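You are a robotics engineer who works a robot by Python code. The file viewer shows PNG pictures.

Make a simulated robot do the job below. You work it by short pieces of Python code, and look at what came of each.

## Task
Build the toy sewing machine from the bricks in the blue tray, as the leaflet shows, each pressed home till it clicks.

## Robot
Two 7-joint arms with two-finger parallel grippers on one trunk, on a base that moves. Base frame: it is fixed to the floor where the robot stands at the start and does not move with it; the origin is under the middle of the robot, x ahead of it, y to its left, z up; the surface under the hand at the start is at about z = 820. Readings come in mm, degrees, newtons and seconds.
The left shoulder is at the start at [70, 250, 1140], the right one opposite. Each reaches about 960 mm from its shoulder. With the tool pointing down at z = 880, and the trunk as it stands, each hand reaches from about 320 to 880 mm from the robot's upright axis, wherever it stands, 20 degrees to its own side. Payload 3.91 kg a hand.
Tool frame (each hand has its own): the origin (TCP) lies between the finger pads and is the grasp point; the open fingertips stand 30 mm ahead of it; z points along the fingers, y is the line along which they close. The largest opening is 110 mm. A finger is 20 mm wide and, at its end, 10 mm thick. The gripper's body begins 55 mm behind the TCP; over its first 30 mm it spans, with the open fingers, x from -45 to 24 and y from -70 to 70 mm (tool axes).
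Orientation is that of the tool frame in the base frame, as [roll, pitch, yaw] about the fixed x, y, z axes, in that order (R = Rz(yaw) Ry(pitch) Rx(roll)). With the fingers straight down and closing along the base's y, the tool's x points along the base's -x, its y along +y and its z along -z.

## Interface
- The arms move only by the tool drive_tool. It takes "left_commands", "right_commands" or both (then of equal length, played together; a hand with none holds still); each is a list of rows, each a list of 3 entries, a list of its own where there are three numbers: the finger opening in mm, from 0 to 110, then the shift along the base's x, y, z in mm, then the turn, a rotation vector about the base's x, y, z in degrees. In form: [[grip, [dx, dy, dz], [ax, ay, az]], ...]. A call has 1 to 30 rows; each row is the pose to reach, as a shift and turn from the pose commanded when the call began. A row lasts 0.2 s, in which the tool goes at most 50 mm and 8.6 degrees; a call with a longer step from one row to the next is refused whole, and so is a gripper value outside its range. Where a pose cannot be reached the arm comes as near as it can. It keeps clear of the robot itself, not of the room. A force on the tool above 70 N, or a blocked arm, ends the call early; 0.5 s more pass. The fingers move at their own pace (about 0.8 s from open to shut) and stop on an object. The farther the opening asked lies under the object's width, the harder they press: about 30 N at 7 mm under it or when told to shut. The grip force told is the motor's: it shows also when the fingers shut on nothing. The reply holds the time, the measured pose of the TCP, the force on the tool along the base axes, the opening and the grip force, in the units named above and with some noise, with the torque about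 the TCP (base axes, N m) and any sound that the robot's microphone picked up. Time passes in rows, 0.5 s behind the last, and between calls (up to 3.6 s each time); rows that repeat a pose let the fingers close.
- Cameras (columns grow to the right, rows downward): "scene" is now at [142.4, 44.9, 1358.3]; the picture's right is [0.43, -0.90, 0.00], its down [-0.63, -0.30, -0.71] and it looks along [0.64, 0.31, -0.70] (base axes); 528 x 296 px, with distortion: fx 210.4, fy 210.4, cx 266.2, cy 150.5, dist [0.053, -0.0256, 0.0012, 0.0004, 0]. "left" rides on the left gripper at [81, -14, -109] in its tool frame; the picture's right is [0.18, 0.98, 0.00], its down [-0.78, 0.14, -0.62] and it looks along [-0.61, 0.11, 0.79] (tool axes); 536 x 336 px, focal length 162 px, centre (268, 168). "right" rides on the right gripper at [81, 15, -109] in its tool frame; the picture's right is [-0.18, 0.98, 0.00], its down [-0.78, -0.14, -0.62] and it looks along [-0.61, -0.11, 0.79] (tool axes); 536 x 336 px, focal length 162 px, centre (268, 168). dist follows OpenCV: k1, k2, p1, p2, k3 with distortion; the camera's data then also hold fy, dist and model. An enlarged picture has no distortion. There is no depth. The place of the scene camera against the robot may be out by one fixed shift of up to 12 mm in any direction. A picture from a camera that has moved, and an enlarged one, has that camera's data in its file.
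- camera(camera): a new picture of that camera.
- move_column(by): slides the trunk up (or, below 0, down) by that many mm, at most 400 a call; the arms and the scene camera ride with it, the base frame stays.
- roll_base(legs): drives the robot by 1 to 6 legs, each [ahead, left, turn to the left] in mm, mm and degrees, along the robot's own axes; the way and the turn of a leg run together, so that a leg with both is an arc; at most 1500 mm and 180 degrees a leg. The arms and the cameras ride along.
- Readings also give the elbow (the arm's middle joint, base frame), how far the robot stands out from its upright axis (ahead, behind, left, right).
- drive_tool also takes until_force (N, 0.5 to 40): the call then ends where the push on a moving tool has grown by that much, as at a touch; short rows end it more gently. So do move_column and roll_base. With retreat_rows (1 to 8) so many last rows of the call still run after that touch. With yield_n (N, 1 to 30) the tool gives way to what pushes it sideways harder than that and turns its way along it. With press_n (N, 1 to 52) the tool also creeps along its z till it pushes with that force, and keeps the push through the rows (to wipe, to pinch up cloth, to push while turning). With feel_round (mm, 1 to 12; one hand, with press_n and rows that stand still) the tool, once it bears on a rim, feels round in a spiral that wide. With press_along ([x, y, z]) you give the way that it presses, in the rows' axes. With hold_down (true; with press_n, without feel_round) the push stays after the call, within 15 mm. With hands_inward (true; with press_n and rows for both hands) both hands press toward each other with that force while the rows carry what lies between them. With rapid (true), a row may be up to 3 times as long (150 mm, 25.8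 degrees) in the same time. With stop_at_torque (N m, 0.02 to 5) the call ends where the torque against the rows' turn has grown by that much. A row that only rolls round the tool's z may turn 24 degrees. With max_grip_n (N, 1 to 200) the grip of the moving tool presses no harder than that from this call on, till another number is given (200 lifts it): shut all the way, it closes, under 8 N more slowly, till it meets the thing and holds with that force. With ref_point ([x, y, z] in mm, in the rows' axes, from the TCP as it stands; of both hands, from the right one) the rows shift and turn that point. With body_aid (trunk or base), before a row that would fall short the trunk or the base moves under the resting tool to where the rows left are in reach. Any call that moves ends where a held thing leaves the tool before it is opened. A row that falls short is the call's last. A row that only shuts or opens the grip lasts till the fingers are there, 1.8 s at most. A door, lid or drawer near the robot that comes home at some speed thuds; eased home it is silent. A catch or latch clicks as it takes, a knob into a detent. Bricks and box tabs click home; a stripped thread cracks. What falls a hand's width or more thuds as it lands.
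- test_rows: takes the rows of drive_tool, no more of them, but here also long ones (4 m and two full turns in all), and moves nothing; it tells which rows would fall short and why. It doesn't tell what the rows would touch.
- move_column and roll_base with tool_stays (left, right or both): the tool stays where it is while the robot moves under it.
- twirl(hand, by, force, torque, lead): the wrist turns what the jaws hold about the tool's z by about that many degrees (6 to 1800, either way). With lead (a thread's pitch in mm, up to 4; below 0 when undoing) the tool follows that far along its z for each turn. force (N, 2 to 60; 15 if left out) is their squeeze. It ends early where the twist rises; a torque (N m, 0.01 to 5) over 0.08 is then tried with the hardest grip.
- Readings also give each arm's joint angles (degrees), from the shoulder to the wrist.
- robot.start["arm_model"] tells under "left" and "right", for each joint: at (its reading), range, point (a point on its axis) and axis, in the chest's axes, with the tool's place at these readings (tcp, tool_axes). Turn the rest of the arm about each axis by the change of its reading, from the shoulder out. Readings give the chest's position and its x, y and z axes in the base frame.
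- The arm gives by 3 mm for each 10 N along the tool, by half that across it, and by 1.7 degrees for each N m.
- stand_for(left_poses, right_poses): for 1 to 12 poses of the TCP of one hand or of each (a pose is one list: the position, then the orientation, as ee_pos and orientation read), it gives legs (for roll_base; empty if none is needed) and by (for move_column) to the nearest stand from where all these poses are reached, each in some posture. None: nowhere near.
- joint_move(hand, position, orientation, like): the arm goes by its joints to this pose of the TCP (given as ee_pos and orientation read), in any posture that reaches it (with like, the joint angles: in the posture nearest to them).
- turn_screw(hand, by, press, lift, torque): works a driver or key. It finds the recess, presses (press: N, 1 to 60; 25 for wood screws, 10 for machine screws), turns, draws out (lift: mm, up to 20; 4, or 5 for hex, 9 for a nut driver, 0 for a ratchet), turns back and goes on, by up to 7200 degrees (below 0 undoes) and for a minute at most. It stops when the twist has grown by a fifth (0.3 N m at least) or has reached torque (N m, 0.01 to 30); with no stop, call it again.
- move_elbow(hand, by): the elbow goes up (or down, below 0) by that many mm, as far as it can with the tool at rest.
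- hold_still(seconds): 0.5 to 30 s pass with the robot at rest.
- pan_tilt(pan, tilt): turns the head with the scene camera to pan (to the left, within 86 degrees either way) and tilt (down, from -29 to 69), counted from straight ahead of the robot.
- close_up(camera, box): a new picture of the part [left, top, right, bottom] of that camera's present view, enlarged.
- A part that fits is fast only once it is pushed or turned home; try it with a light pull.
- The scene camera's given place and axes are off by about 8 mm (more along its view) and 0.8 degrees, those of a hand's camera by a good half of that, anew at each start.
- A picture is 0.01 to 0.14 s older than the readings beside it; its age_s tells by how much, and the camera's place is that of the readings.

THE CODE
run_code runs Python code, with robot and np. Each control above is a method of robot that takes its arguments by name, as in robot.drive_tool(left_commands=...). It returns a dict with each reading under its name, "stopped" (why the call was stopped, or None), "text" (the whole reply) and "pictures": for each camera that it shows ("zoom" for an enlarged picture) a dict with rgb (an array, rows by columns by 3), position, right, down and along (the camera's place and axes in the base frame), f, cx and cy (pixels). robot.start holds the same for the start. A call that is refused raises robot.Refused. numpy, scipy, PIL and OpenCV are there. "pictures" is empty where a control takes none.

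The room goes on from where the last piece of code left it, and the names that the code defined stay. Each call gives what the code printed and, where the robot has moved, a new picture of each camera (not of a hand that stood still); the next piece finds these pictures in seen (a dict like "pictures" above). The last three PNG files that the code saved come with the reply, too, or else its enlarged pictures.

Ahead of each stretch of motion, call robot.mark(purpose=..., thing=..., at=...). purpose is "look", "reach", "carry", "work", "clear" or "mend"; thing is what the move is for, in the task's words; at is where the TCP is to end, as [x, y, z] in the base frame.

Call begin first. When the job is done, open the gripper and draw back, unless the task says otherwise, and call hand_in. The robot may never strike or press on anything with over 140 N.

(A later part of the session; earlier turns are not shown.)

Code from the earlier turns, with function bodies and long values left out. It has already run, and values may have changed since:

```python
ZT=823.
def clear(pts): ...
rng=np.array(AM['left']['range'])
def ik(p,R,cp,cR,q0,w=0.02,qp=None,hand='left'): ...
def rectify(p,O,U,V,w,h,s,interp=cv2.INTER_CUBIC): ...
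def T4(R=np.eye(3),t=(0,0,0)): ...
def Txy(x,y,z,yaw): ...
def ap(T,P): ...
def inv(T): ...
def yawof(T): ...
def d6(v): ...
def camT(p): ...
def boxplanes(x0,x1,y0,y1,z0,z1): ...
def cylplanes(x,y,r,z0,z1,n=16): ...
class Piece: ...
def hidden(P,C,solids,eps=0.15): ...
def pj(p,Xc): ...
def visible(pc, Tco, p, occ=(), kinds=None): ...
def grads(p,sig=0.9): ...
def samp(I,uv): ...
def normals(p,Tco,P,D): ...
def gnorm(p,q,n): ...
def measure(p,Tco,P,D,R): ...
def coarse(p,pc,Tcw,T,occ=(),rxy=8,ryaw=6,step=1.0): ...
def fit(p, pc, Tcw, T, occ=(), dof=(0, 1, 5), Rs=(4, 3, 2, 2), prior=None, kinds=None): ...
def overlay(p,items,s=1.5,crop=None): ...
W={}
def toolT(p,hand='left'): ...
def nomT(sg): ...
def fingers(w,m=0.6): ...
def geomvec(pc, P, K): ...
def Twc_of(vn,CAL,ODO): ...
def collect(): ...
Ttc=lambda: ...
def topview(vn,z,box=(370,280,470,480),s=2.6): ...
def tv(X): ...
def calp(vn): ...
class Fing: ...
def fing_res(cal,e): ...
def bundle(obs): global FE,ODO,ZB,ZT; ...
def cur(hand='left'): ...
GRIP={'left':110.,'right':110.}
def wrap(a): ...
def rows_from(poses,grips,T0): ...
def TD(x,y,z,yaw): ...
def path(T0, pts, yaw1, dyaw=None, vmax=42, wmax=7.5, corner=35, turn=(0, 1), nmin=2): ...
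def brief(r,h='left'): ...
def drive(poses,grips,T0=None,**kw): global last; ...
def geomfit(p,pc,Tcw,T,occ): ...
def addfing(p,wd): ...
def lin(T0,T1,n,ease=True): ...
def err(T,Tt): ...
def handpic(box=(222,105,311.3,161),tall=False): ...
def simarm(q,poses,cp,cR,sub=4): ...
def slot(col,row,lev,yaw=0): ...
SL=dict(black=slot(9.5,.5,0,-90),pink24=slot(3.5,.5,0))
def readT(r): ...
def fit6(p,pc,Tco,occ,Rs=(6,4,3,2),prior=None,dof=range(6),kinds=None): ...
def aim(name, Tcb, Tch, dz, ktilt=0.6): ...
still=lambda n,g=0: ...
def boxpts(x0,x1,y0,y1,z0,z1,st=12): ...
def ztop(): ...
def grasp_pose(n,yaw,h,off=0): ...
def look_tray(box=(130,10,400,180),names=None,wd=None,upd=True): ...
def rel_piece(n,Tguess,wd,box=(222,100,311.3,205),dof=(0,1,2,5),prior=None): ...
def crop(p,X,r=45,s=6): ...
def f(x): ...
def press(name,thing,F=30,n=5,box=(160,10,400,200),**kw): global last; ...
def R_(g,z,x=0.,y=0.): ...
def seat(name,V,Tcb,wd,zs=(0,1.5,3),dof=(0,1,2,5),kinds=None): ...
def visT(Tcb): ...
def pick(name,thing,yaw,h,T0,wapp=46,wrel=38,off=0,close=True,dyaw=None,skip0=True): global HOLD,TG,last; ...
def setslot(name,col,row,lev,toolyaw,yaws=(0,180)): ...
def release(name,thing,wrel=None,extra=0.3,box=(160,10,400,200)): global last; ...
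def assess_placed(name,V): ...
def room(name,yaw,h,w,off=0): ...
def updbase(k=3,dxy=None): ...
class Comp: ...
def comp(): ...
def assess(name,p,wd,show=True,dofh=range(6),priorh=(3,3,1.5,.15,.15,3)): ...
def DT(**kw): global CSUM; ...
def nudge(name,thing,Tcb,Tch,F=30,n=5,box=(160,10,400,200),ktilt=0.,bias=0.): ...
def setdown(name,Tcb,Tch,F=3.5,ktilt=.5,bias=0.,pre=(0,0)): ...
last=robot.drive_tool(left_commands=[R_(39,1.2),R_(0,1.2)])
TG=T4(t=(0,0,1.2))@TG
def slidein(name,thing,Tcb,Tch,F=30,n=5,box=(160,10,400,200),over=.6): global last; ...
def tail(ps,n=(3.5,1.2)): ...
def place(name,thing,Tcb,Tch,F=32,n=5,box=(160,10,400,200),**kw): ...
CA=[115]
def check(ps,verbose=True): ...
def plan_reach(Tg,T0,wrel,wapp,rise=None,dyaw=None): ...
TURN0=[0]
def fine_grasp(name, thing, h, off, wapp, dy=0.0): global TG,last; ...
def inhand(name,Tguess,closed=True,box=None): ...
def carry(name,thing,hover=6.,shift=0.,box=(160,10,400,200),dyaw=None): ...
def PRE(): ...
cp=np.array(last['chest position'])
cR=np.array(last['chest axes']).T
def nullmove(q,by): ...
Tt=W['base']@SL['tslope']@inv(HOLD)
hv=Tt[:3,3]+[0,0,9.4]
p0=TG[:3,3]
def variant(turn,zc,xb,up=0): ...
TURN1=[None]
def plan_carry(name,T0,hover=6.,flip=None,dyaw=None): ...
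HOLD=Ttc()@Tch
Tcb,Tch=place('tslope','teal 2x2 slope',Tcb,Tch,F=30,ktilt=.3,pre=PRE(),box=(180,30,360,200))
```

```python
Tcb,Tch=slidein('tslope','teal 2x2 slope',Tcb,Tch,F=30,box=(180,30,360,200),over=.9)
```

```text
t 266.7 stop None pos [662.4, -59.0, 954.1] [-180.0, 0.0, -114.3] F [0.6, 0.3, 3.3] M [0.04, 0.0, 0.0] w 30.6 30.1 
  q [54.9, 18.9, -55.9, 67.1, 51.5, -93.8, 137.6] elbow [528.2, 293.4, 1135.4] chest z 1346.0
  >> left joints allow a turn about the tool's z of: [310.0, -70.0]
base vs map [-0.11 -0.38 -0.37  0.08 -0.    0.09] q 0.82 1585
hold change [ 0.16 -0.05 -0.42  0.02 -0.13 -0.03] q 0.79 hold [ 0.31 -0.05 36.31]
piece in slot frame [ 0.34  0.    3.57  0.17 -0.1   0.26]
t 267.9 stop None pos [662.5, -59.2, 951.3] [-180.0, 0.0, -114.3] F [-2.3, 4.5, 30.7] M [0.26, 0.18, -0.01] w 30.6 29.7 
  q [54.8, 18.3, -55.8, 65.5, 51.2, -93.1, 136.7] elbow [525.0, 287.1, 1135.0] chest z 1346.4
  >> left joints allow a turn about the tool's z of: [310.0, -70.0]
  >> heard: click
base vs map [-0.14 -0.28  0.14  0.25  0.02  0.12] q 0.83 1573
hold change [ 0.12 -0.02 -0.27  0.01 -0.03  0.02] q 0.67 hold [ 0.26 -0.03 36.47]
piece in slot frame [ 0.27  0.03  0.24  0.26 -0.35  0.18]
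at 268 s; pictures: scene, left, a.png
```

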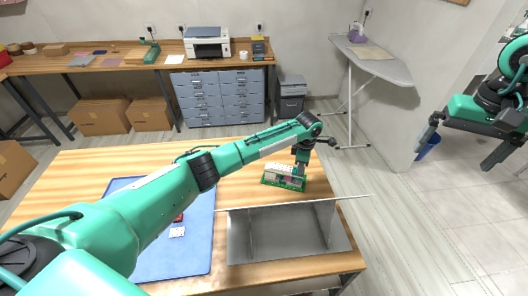

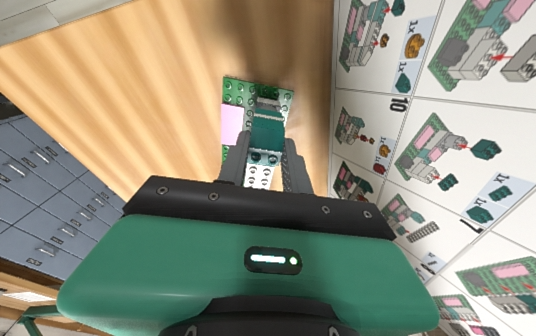

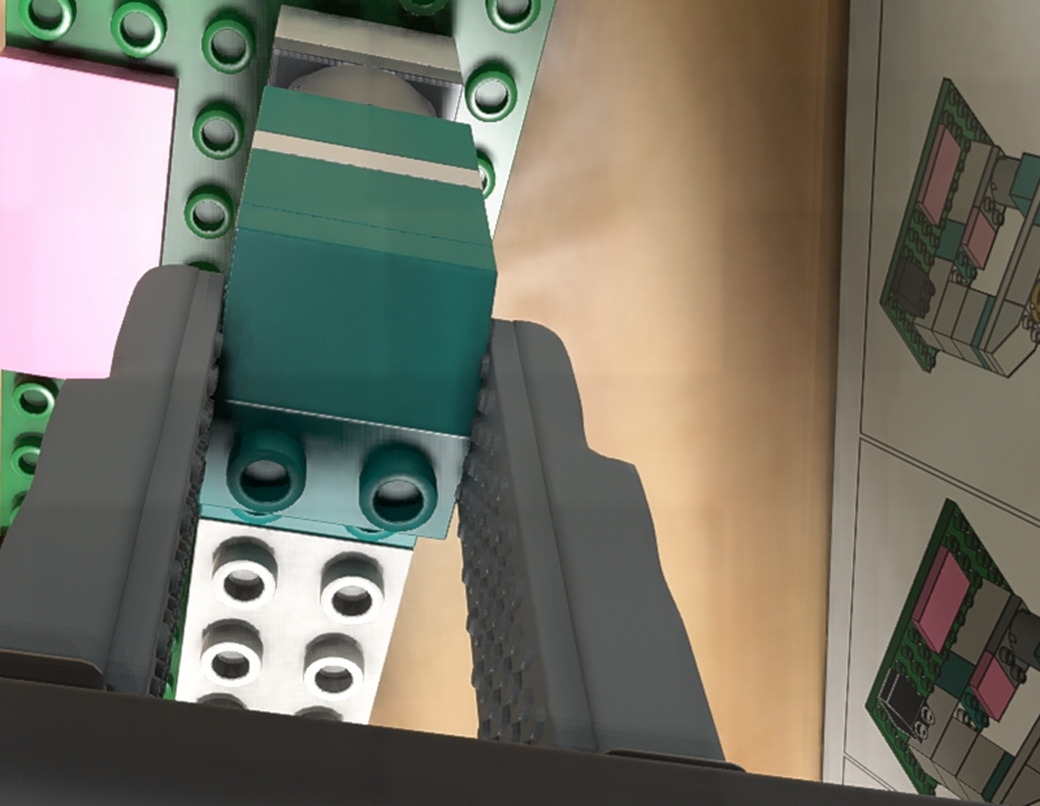

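```python
Tcb,wr=release('tslope','teal 2x2 slope',box=(180,30,360,200));updbase(4);T0=visT(Tcb)
CA[0]=100
y=yawof(W['yelB'])+90;room('yelB',y,2.2,46)
T=pick('yelB','yellow round plate',y,2.2,T0,wapp=46,wrel=wr)
```

```text
t 269.0 stop None pos [665.0, -60.2, 950.5] [179.9, -0.1, -114.3] F [-0.1, 0.0, 0.0] M [0.0, 0.01, -0.01] w 38.5 0.1 
  q [54.6, 18.6, -55.5, 66.6, 51.1, -93.5, 137.2] elbow [525.1, 289.6, 1134.9] chest z 1346.3
  >> left joints allow a turn about the tool's z of: [310.0, -70.0]
base vs map [ 2.07 -1.65  0.18  0.09  0.03  0.11] q 0.82 1954
tslope on its seat [-0.01 -0.07 -0.01  0.    0.    0.35] q 0.76 233
base [704.55  -7.74 818.65] 65.24
yelB 246 room [(np.float64(68.7), 'red22'), (np.float64(122.2), 'wp23')]
16 rows; arm clearance 108 gripper clearance 101 joint margins [87. 42. 92. 50. 94. 17. 34.] max dq 5 end q [ 21.  66. -44.  86.  67. -68. 116.] [ 472.  629. 1188.]
t 273.9 stop None pos [706.8, 382.7, 855.2] [179.8, 0.1, -113.5] F [-0.5, 0.2, -0.4] M [0.01, -0.01, 0.0] w 30.3 29.8 
  q [20.5, 66.5, -44.0, 87.5, 67.3, -68.9, 116.5] elbow [471.9, 635.3, 1188.2] chest z 1343.6
  >> left joints allow a turn about the tool's z of: [290.0, -60.0]
reading - aim [-2.97 -0.52  0.48  0.17  0.14  0.02]
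yelB in tool [ 0.83  0.02 31.89] [179.85  -0.15  90.39] q 0.76 vs plan [ 0.83  0.02 -0.31]
at 274 s; pictures: scene, right, left, a.png
```

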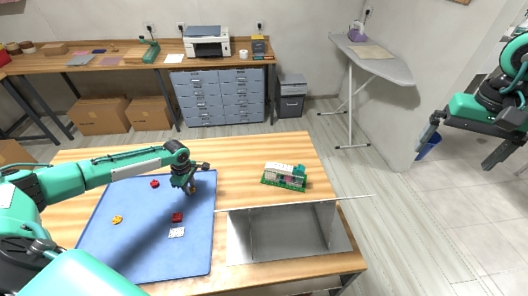

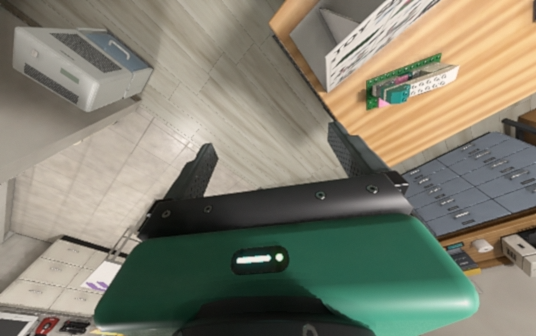

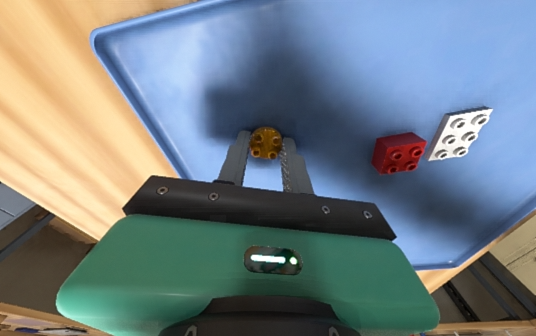

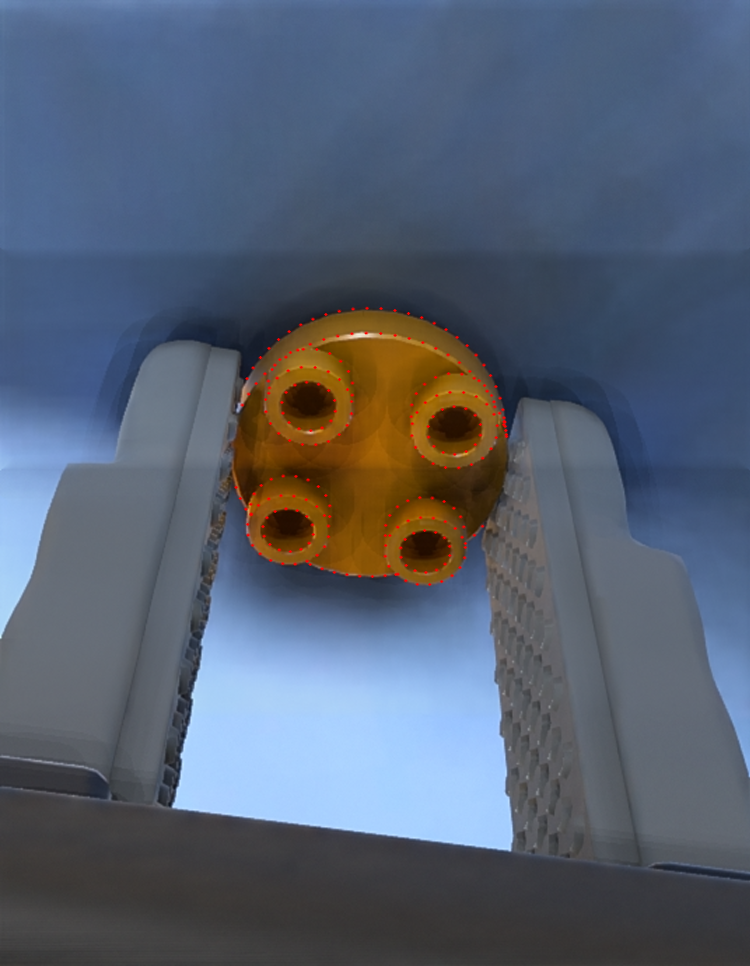

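```python
setslot('yelB',6.5,3.5,14,245,yaws=(0,90,180,270))
Tcb,Tch=carry('yelB','yellow round plate',hover=5,box=(170,10,390,200))
```

```text
15 rows; arm clearance 143 gripper clearance 121 joint margins [87. 50. 94. 48. 94. 17. 38.] max dq 5 end q [ 52.  27. -53.  72.  53. -94. 133.] [ 541.  350. 1132.]
t 278.1 stop None pos [697.7, 13.8, 954.4] [179.9, 0.3, -114.6] F [-0.5, 0.8, -0.1] M [0.04, -0.02, 0.0] w 30.3 30.6 
  q [52.2, 27.5, -53.3, 72.6, 53.3, -94.2, 133.6] elbow [539.4, 353.9, 1133.3] chest z 1345.5
  >> left joints allow a turn about the tool's z of: [310.0, -80.0]
base vs map [ 0.3  -0.41  0.03  0.2   0.04 -0.06] q 0.8 1938
hold change [-0.08  0.06  0.2  -0.02 -0.02 -0.12] q 0.77 hold [ 0.75  0.07 32.09]
piece in slot frame [ 0.05 -0.64  7.55 -0.3   0.15 -0.06]
vision - aim [ 0.09  0.4  -1.64  0.11 -0.08 -0.17]
at 278 s; pictures: scene, left, a.png
```

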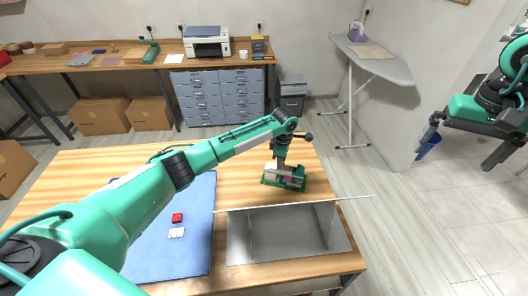

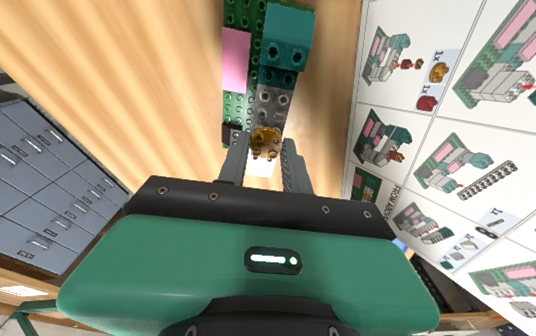

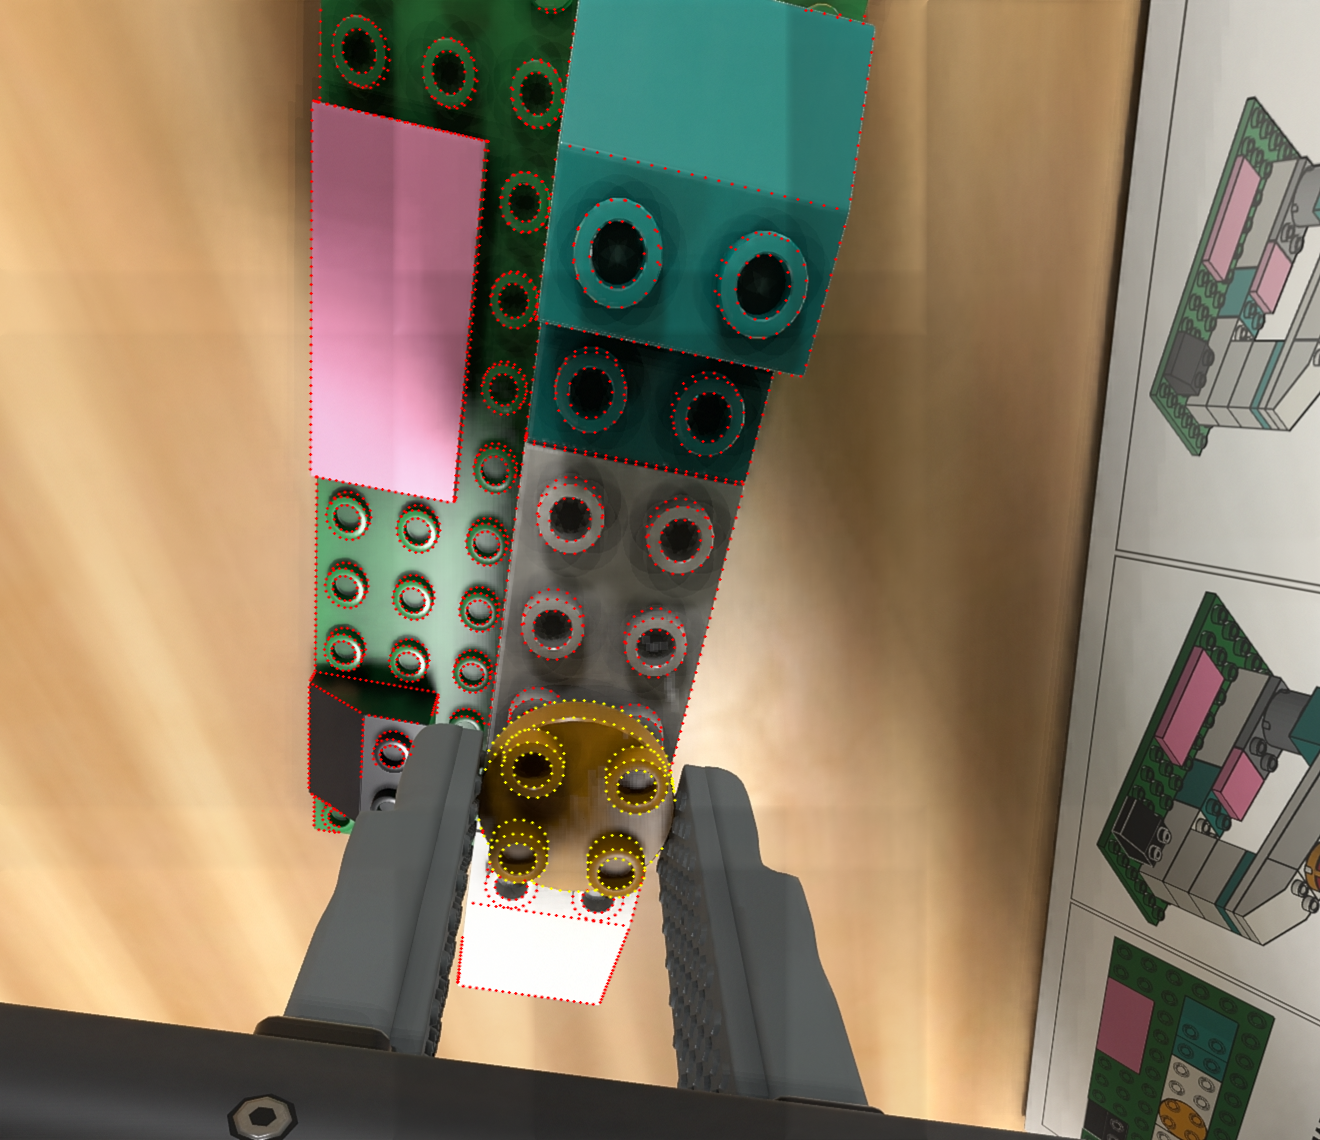

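```python
HOLD=Ttc()@Tch
Tcb,Tch=place('yelB','yellow round plate',Tcb,Tch,F=28,ktilt=.3,pre=PRE(),box=(170,10,390,200))
```

```text
correction [-0.36 -0.29 -0.75 -0.06  0.08  0.06]
t 280.0 stop stopped in row 7 (left hand): the force on the tool changed by as much as was asked; the commanded pose now lies on the row's line, as far along as the tool got pos [694.3, 12.9, 950.8] [179.9, 0.3, -114.6] F [-0.4, -0.2, -0.5] M [-0.01, 0.0, 0.01] w 30.3 30.0 
  q [51.8, 27.4, -53.3, 72.6, 53.0, -93.9, 133.7] elbow [537.3, 350.0, 1132.7] chest z 1345.5
  >> left joints allow a turn about the tool's z of: [310.0, -80.0]
  >> stopped in row 7 (left hand): the force on the tool changed by as much as was asked; the commanded pose now lies on the row's line, as far along as the tool got
base vs map [-0.72 -1.03  0.9   0.15  0.01 -0.08] q 0.8 1948
hold change [ 0.02 -0.01 -0.05 -0.01 -0.03  0.04] q 0.8 hold [ 0.77  0.06 32.04]
piece in slot frame [ 1.99  0.71  3.16 -0.36  0.09 -0.08]
t 280.9 stop None pos [695.9, 13.2, 950.4] [179.9, 0.3, -114.7] F [-1.0, 0.3, 1.8] M [-0.01, 0.03, -0.03] w 30.3 30.1 
  q [51.9, 27.2, -53.3, 71.8, 53.0, -93.6, 133.1] elbow [536.4, 353.1, 1132.9] chest z 1345.6
  >> left joints allow a turn about the tool's z of: [310.0, -80.0]
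base vs map [-1.5  -1.01  1.64  0.19  0.04 -0.36] q 0.79 1917
hold change [ 0.04 -0.01 -0.09 -0.02 -0.02  0.06] q 0.75 hold [ 0.79  0.07 32.  ]
piece in slot frame [ 0.11 -0.47  2.04 -0.33  0.12  0.09]
t 282.1 stop None pos [697.8, 12.9, 946.4] [180.0, 0.2, -114.6] F [-2.3, 3.5, 28.0] M [0.16, 0.24, -0.03] w 30.8 30.3 
  q [51.8, 26.7, -53.2, 70.5, 52.6, -92.9, 132.4] elbow [535.1, 349.1, 1129.4] chest z 1346.4
  >> left joints allow a turn about the tool's z of: [310.0, -80.0]
  >> heard: click
base vs map [ 0.37 -1.27  0.75  0.25  0.09 -0.27] q 0.8 1901
hold change [ 0.18 -0.   -0.33 -0.04  0.02  0.09] q 0.74 hold [ 0.93  0.07 31.76]
piece in slot frame [ 0.09 -0.33 -0.86 -0.16  0.27  0.06]
at 282 s; pictures: scene, left, a.png
```

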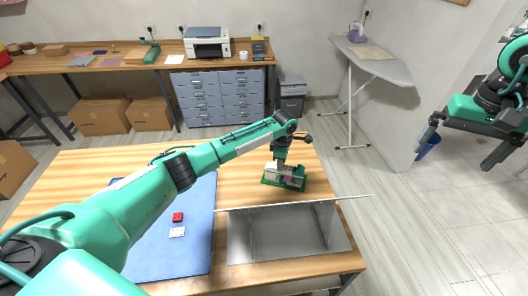

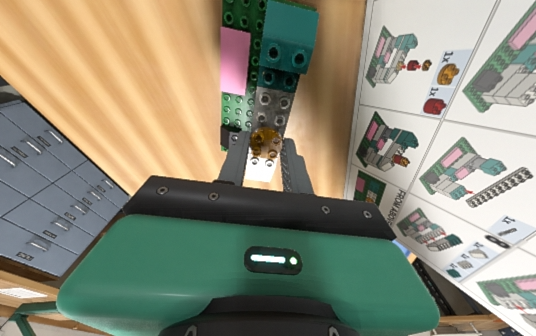

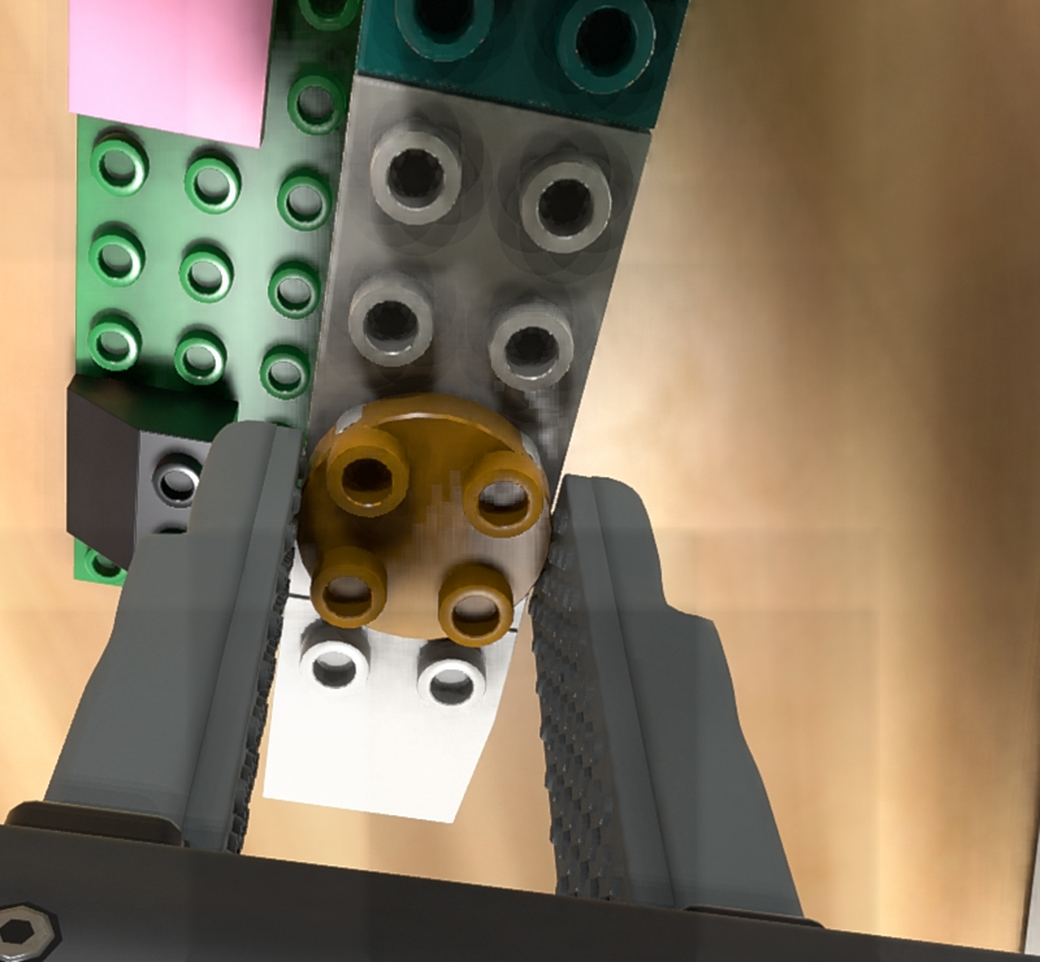

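```python
Tcb,wr=release('yelB','yellow round plate',box=(170,10,390,200));updbase(4);T0=visT(Tcb)
y=yawof(W['redR'])+360;room('redR',y,5,46)
T=pick('redR','red round brick',y,5,T0,wapp=46,wrel=wr)
```

```text
t 283.3 stop None pos [698.6, 12.8, 944.9] [179.9, 0.2, -114.7] F [0.2, -0.3, -0.4] M [0.0, -0.02, -0.03] w 38.7 0.1 
  q [51.5, 27.1, -53.0, 71.5, 52.6, -93.2, 132.8] elbow [535.3, 350.4, 1126.5] chest z 1345.6
  >> left joints allow a turn about the tool's z of: [310.0, -80.0]
base vs map [-0.98 -1.43  0.51  0.17  0.09 -0.59] q 0.76 2249
yelB on its seat [ 0.09 -0.29 -0.68  0.    0.    0.19] q 0.78 246
base [703.84  -8.93 818.93] 64.92
redR 240 room [(np.float64(118.0), 'yelA'), (np.float64(157.2), 'red22')]
18 rows; arm clearance 143 gripper clearance 125 joint margins [81. 51. 94. 54. 81. 18. 38.] max dq 5 end q [ 16.  73. -42.  72.  82. -61.  87.] [ 462.  660. 1228.]
t 288.8 stop None pos [757.5, 529.9, 857.5] [179.8, -0.2, -120.0] F [-0.6, -0.3, 0.9] M [-0.02, 0.0, -0.02] w 30.3 29.2 
  q [15.0, 73.4, -40.9, 72.3, 81.1, -61.6, 88.0] elbow [460.0, 665.7, 1227.6] chest z 1345.9
  >> left joints allow a turn about the tool's z of: [260.0, -80.0]
reading - aim [-0.97 -0.01 -0.02 -0.07  0.27 -0.2 ]
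redR in tool [-0.46  0.16 33.89] [179.86  -0.08   0.06] q 0.81 vs plan [-0.46  0.16 -1.11]
at 289 s; pictures: scene, left, a.png
```

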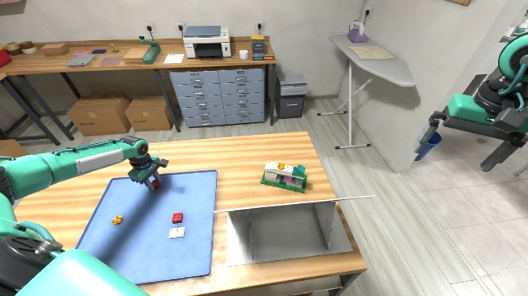

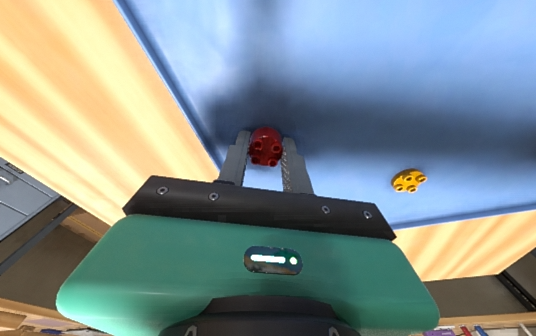

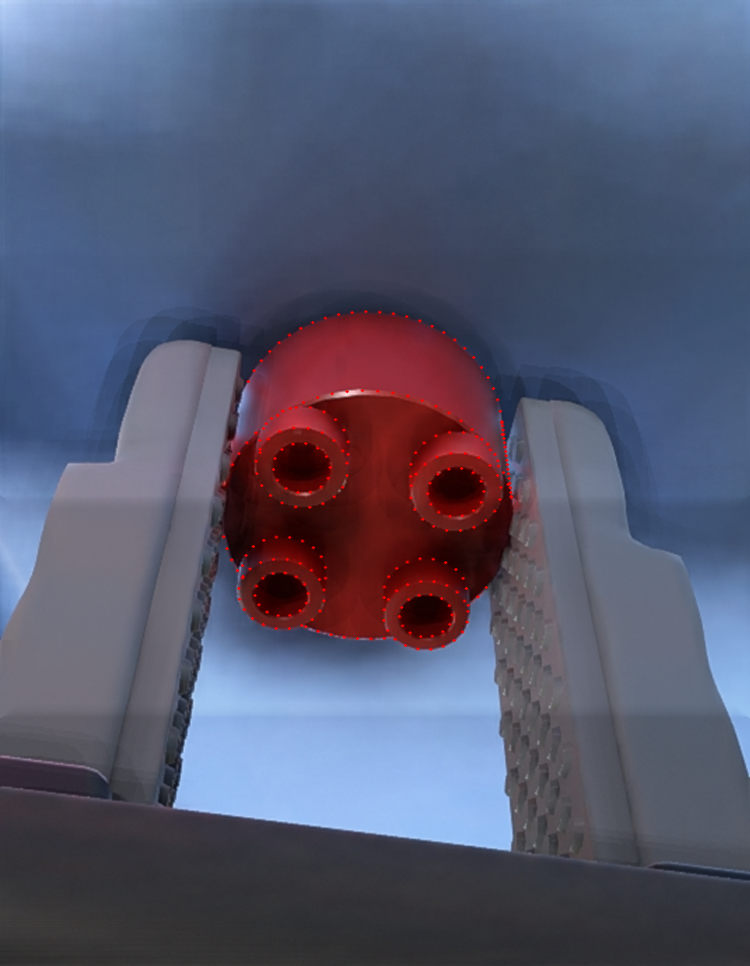

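```python
setslot('redR',6.5,3.5,15,245,yaws=(0,90,180,270))
Tcb,Tch=carry('redR','red round brick',hover=5,box=(170,10,390,200))
```

```text
19 rows; arm clearance 142 gripper clearance 125 joint margins [81. 50. 95. 52. 81. 17. 39.] max dq 5 end q [ 52.  27. -52.  72.  53. -95. 132.] [ 540.  347. 1134.]
t 293.6 stop None pos [695.1, 13.4, 966.4] [180.0, -0.1, -115.2] F [0.4, -0.7, 0.0] M [0.01, 0.0, 0.01] w 30.3 30.2 
  q [51.8, 27.5, -51.6, 73.9, 52.9, -95.6, 132.9] elbow [539.6, 353.8, 1132.9] chest z 1346.3
  >> left joints allow a turn about the tool's z of: [310.0, -80.0]
base vs map [ 0.22  0.29  0.91  0.15  0.03 -0.17] q 0.8 2030
hold change [ 0.01 -0.02  0.02  0.02 -0.08 -0.04] q 0.78 hold [-0.46  0.14 33.91]
piece in slot frame [-0.75 -1.84 10.18 -0.03 -0.06  0.02]
vision - aim [-1.3   1.54  0.8  -0.25  0.01 -0.01]
at 294 s; pictures: scene, left, a.png
```

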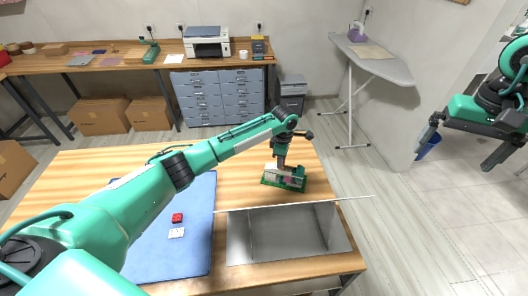

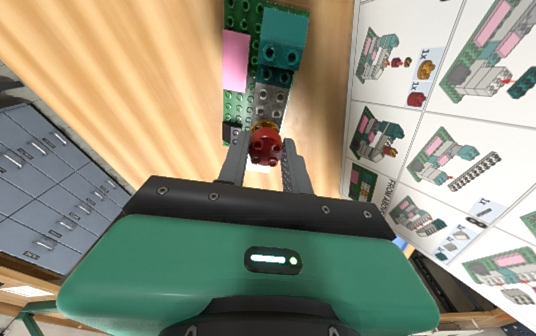

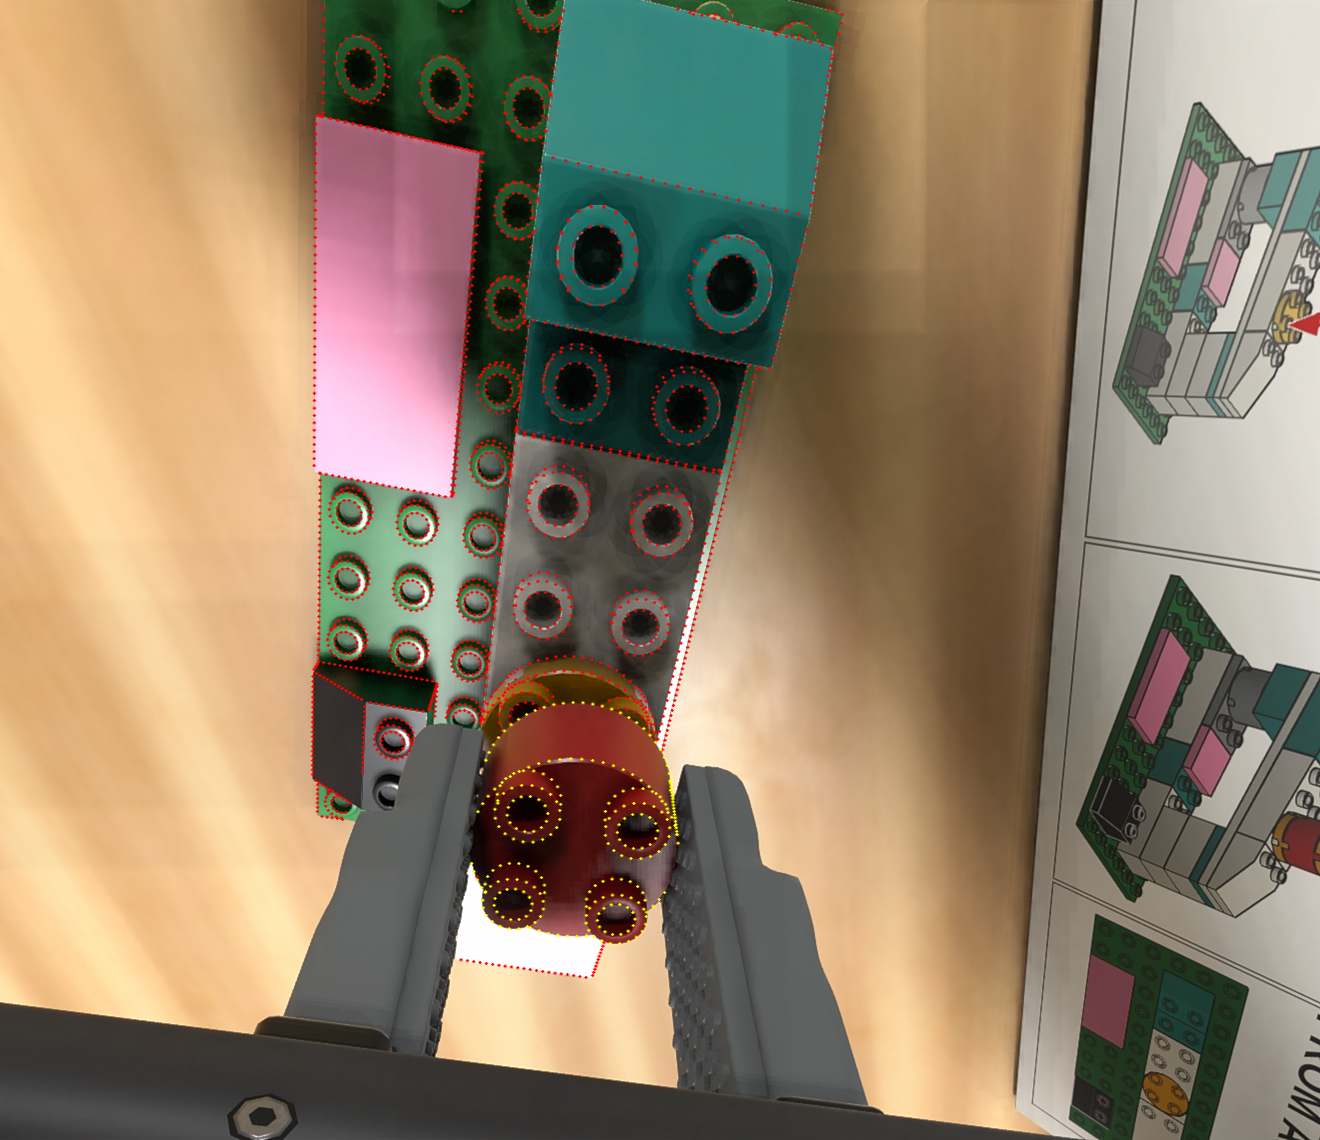

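```python
HOLD=Ttc()@Tch
Tcb,Tch=place('redR','red round brick',Tcb,Tch,F=30,ktilt=.3,pre=PRE(),box=(170,10,390,200))
```

```text
correction [ 0.43 -0.53 -3.39  0.01 -0.02 -0.02]
t 295.7 stop stopped in row 8 (left hand): the force on the tool changed by as much as was asked; the commanded pose now lies on the row's line, as far along as the tool got pos [696.3, 10.1, 957.2] [180.0, 0.0, -115.2] F [0.5, 0.0, 0.4] M [0.01, -0.03, -0.01] w 30.3 29.4 
  q [51.5, 26.9, -51.7, 72.7, 52.3, -94.8, 132.5] elbow [538.0, 352.0, 1130.7] chest z 1346.2
  >> left joints allow a turn about the tool's z of: [310.0, -80.0]
  >> stopped in row 8 (left hand): the force on the tool changed by as much as was asked; the commanded pose now lies on the row's line, as far along as the tool got
base vs map [ 0.02 -2.05  0.05  0.2  -0.02 -0.3 ] q 0.79 1988
hold change [-0.02  0.    0.01  0.02 -0.04  0.01] q 0.76 hold [-0.47  0.14 33.92]
piece in slot frame [-0.62 -0.14  1.82 -0.04  0.02  0.14]
t 296.7 stop None pos [696.3, 10.1, 957.1] [180.0, 0.0, -115.2] F [-0.2, 0.8, 4.6] M [0.04, 0.0, -0.02] w 30.3 29.4 
  q [51.6, 26.8, -51.7, 72.4, 52.3, -94.7, 132.4] elbow [536.3, 349.6, 1131.5] chest z 1347.9
  >> left joints allow a turn about the tool's z of: [310.0, -80.0]
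base vs map [-0.06 -2.   -0.02  0.23  0.02 -0.32] q 0.78 1988
hold change [-0.   -0.01 -0.02  0.02 -0.05  0.01] q 0.78 hold [-0.46  0.14 33.89]
piece in slot frame [-0.61 -0.13  1.81  0.    0.02  0.17]
NOT PRESSED
at 297 s; pictures: scene, left, a.png
```

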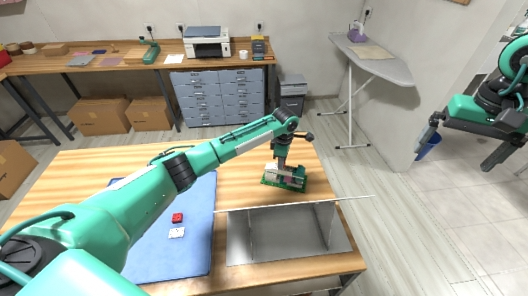

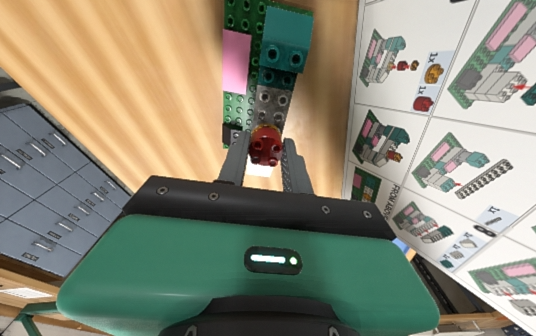

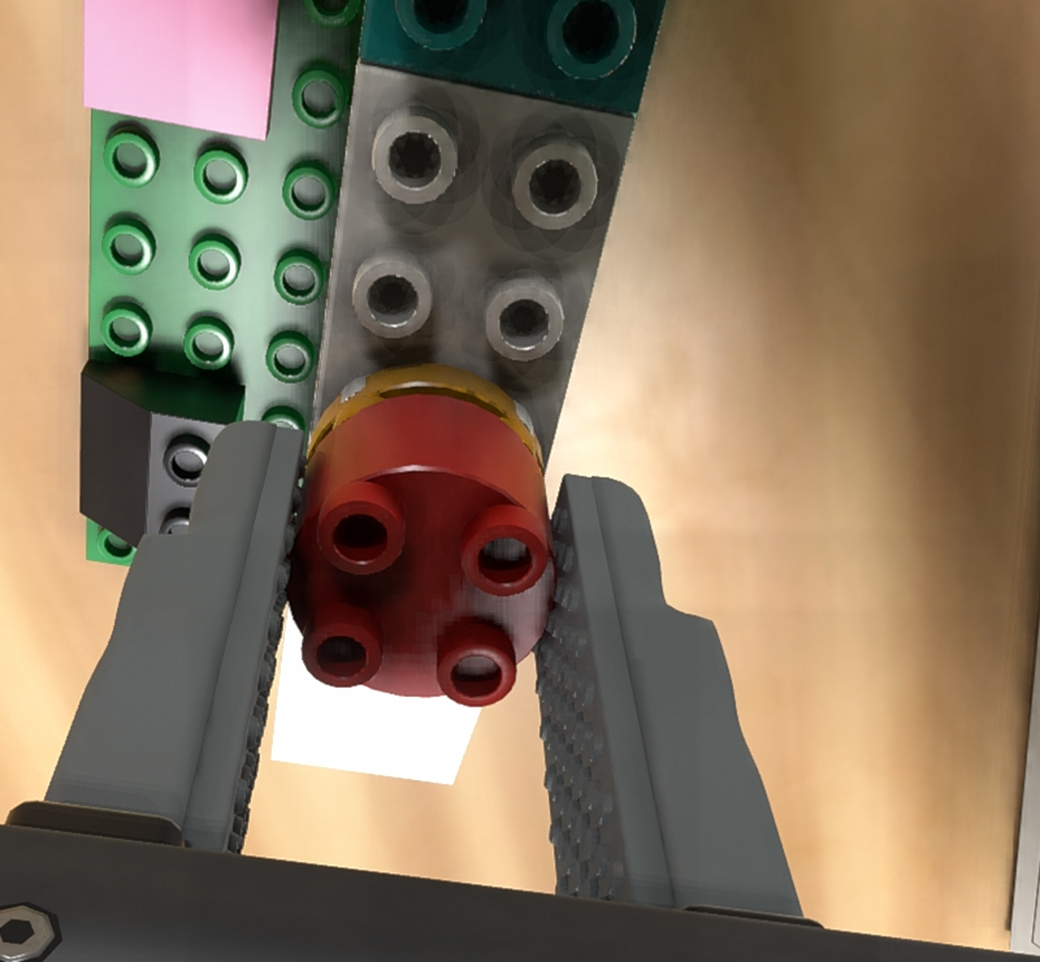

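```python
Tcb,Tch=press('redR','red round brick',30,5,(170,10,390,200))
```

```text
t 297.9 stop None pos [695.1, 10.6, 953.5] [180.0, -0.1, -115.1] F [-1.4, 6.7, 30.6] M [0.21, 0.15, -0.02] w 30.3 30.1 
  q [51.5, 26.2, -51.7, 71.0, 51.9, -94.1, 131.7] elbow [537.2, 346.8, 1127.1] chest z 1347.5
  >> left joints allow a turn about the tool's z of: [310.0, -80.0]
  >> heard: click
base vs map [-1.53 -1.56 -0.46  0.21  0.17 -0.24] q 0.79 1952
hold change [ 0.1  -0.   -0.16  0.05 -0.01  0.06] q 0.73 hold [-0.36  0.14 33.75]
piece in slot frame [-0.48 -0.1  -1.22  0.17 -0.05  0.13]
at 298 s; pictures: scene, left, a.png
```

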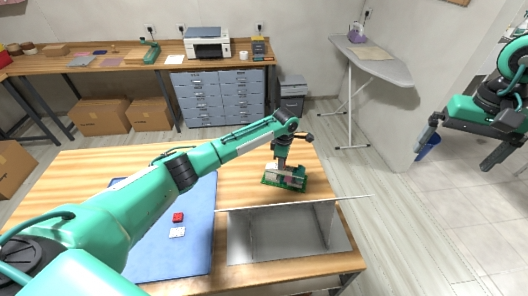

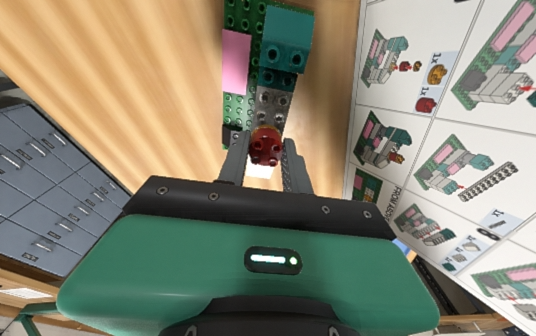

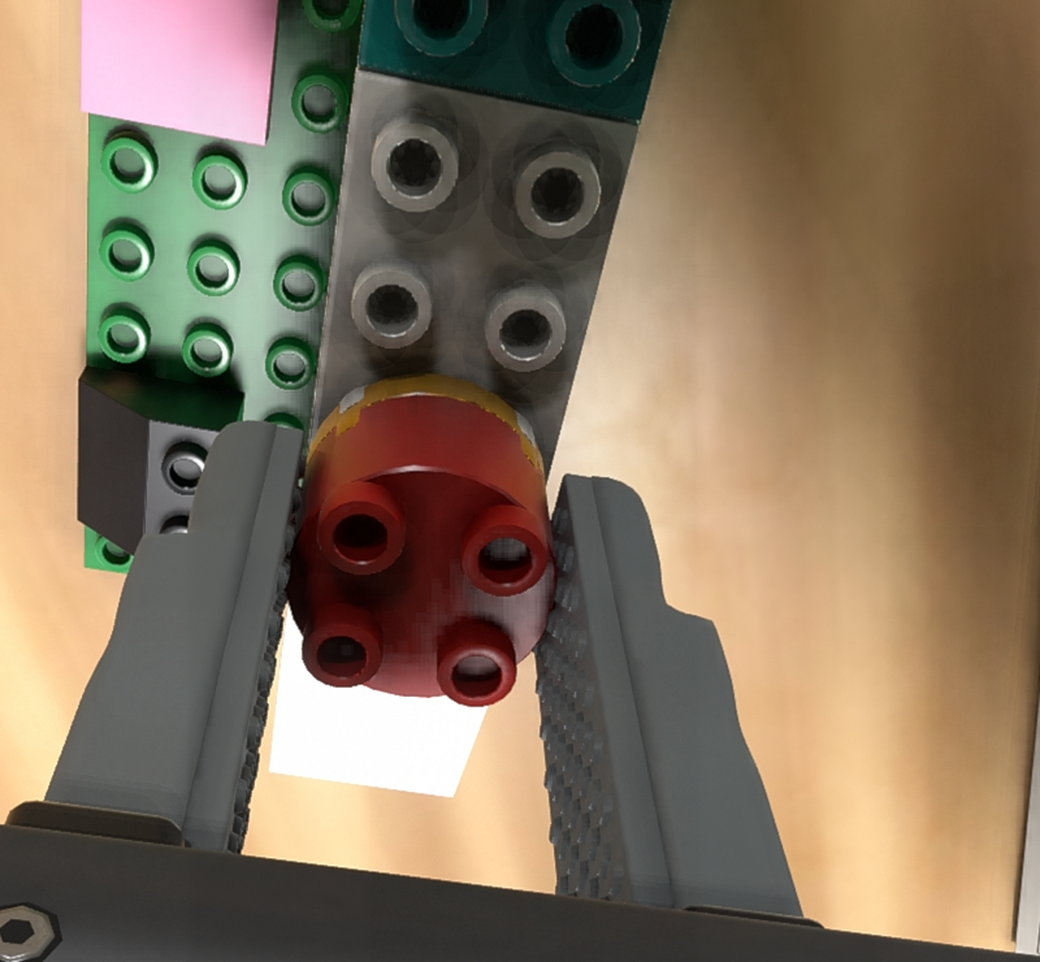

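```python
Tcb,wr=release('redR','red round brick',box=(170,10,390,200));updbase(4);T0=visT(Tcb)
y=yawof(W['yelA'])+360;room('yelA',y,2.2,46)
T=pick('yelA','second yellow round plate',y,3.0,T0,wapp=46,wrel=wr,close=False)
```

```text
t 299.0 stop None pos [694.7, 10.7, 954.3] [180.0, 0.0, -115.1] F [1.1, 0.7, 0.0] M [-0.01, 0.01, 0.01] w 38.5 0.2 
  q [51.1, 26.6, -51.5, 72.5, 51.8, -94.6, 132.4] elbow [533.9, 351.2, 1128.6] chest z 1346.8
  >> left joints allow a turn about the tool's z of: [310.0, -80.0]
base vs map [-0.89 -2.02  1.02  0.23  0.07 -0.22] q 0.77 2212
redR on its seat [-0.48 -0.12 -0.96  0.    0.    0.19] q 0.8 278
base [703.23 -10.83 818.97] 64.65
yelA 244 room [(np.float64(177.4), 'red22'), (np.float64(193.6), 'wp23')]
19 rows; arm clearance 141 gripper clearance 93 joint margins [64. 46. 88. 39. 60. 16. 38.] max dq 8 end q [ -2.  95. -59.  90. 100. -30.  91.] [ 442.  699. 1364.]
t 303.8 stop None pos [618.0, 631.2, 854.9] [179.9, 0.1, -115.7] F [-0.3, -0.8, 0.5] M [0.01, -0.03, 0.01] w 46.4 0.0 
  q [-2.1, 95.4, -58.3, 91.2, 98.1, -29.8, 93.3] elbow [442.0, 705.2, 1365.8] chest z 1345.1
  >> left joints allow a turn about the tool's z of: [260.0, -80.0]
reading - aim [-1.11 -0.88 -0.62  0.13  0.05  0.36]
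yelA in tool [-1.46 -0.53 32.35] [-179.93    0.03    0.63] q 0.72 vs plan [-1.46 -0.53 -0.65]
at 304 s; pictures: scene, left, a.png
```

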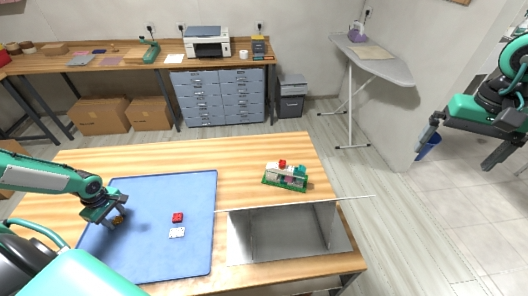

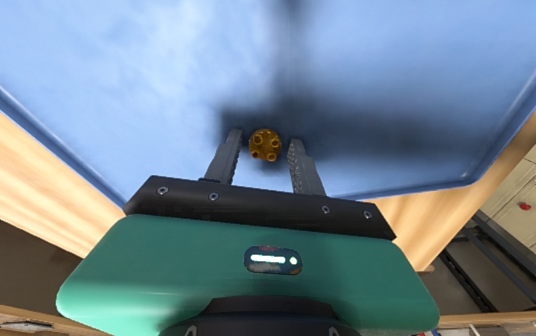

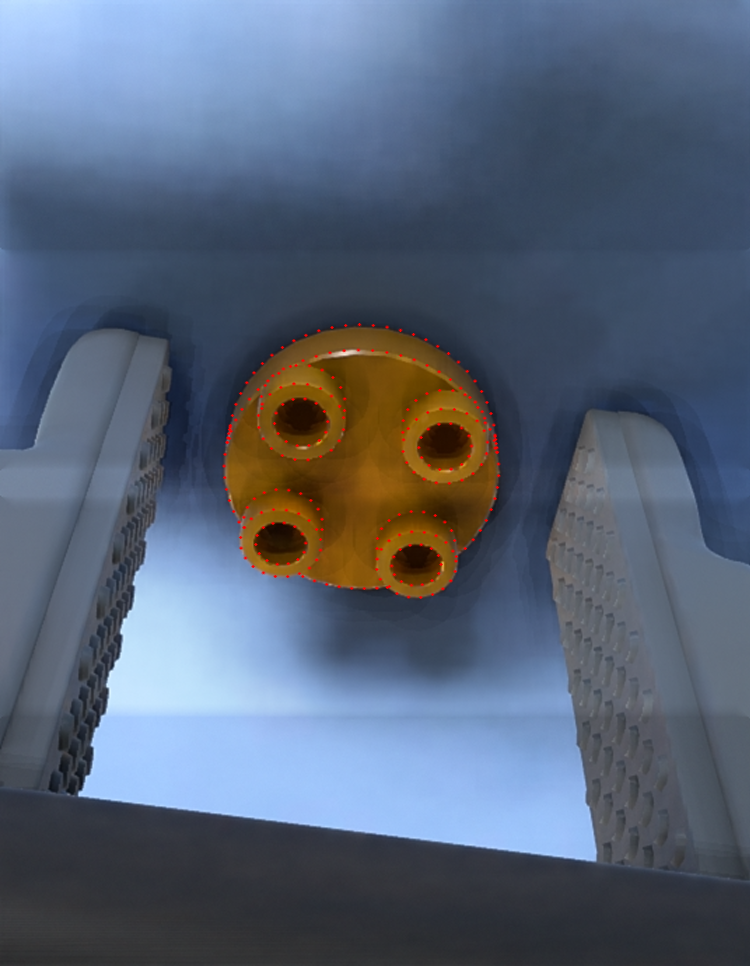

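```python
last=robot.drive_tool(left_commands=[R_(0,0)]);brief(last);GRIP['left']=0
T=inhand('yelA',T4(t=(0,.53,0))@HOLD,True);print(HOLD[:3,3])
```

```text
t 304.4 stop None pos [618.4, 631.0, 854.6] [179.8, 0.3, -116.0] F [0.3, 0.6, 0.3] M [0.0, -0.04, 0.01] w 30.6 30.0 
  q [-2.1, 95.3, -58.2, 91.1, 98.3, -30.0, 92.8] elbow [439.7, 701.9, 1367.5] chest z 1345.1
  >> left joints allow a turn about the tool's z of: [260.0, -80.0]
yelA in tool [-2.49  0.1  32.49] [179.94  -0.01   0.19] q 0.71 vs plan [-1.03  0.1   0.14]
[-2.49  0.1  32.49]
at 304 s; pictures: scene, left, a.png
```

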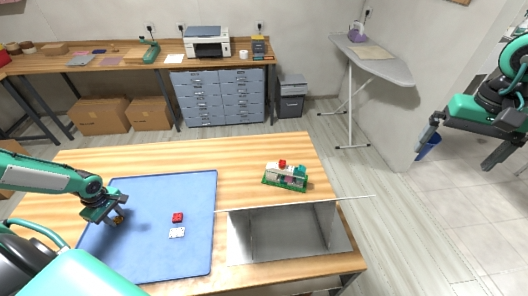

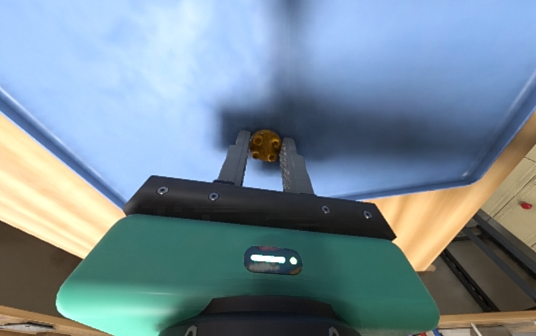

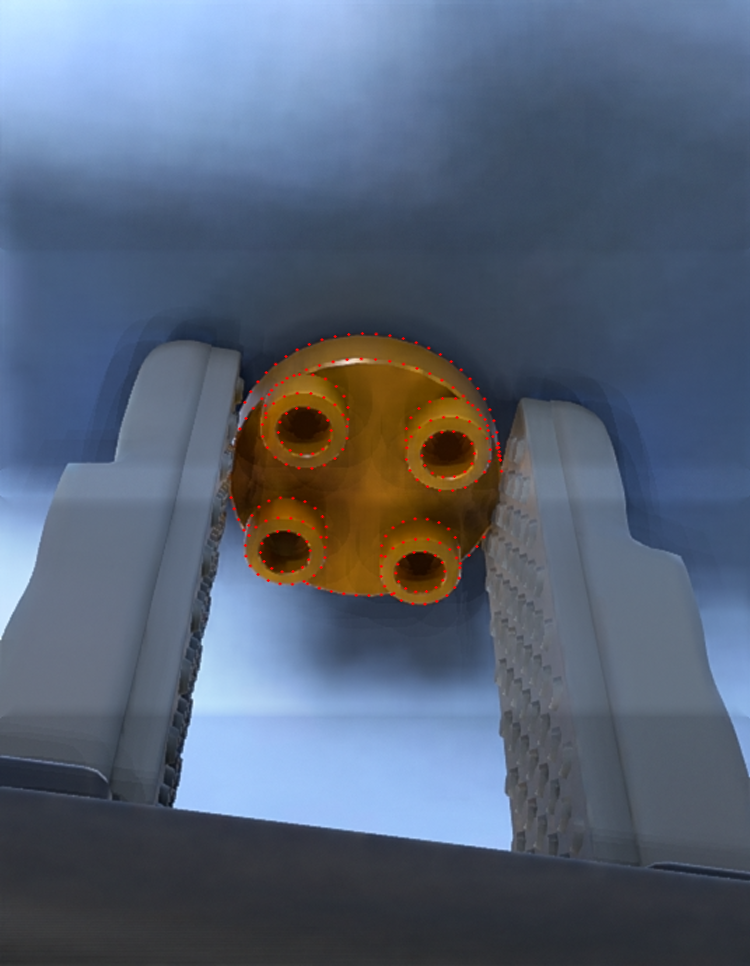

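```python
setslot('yelA',6.5,3.5,18,245,yaws=(0,90,180,270));print(yawof(SL['yelA']))
SL0=SL['yelA'].copy();SL['yelA']=T4(t=(.35,0,-.7))@SL0   # round pieces are fitted this much too far along the line of sight
Tcb,Tch=carry('yelA','second yellow round plate',hover=5,box=(170,10,390,200))
```

```text
180.0
21 rows; arm clearance 135 gripper clearance 116 joint margins [64. 45. 89. 36. 61. 13. 39.] max dq 9 end q [ 52.  26. -49.  73.  51. -98. 132.] [ 537.  341. 1130.]
t 309.8 stop None pos [696.4, 5.7, 980.3] [179.9, 0.3, -115.1] F [0.5, 0.2, -0.5] M [0.01, 0.02, -0.04] w 30.6 30.3 
  q [51.9, 25.7, -48.7, 73.6, 50.6, -98.7, 132.3] elbow [536.3, 338.3, 1132.9] chest z 1348.5
  >> left joints allow a turn about the tool's z of: [310.0, -80.0]
base vs map [ 0.46 -1.59 -0.33  0.16  0.08 -0.06] q 0.8 2303
hold change [ 0.08 -0.03  0.11 -0.01  0.01 -0.2 ] q 0.77 hold [-2.41  0.06 32.6 ]
piece in slot frame [ 0.29  1.19  8.1  -0.04  0.19  0.32]
vision - aim [ 0.92 -0.79 -1.2   0.16 -0.12  0.12]
at 310 s; pictures: scene, left, a.png
```

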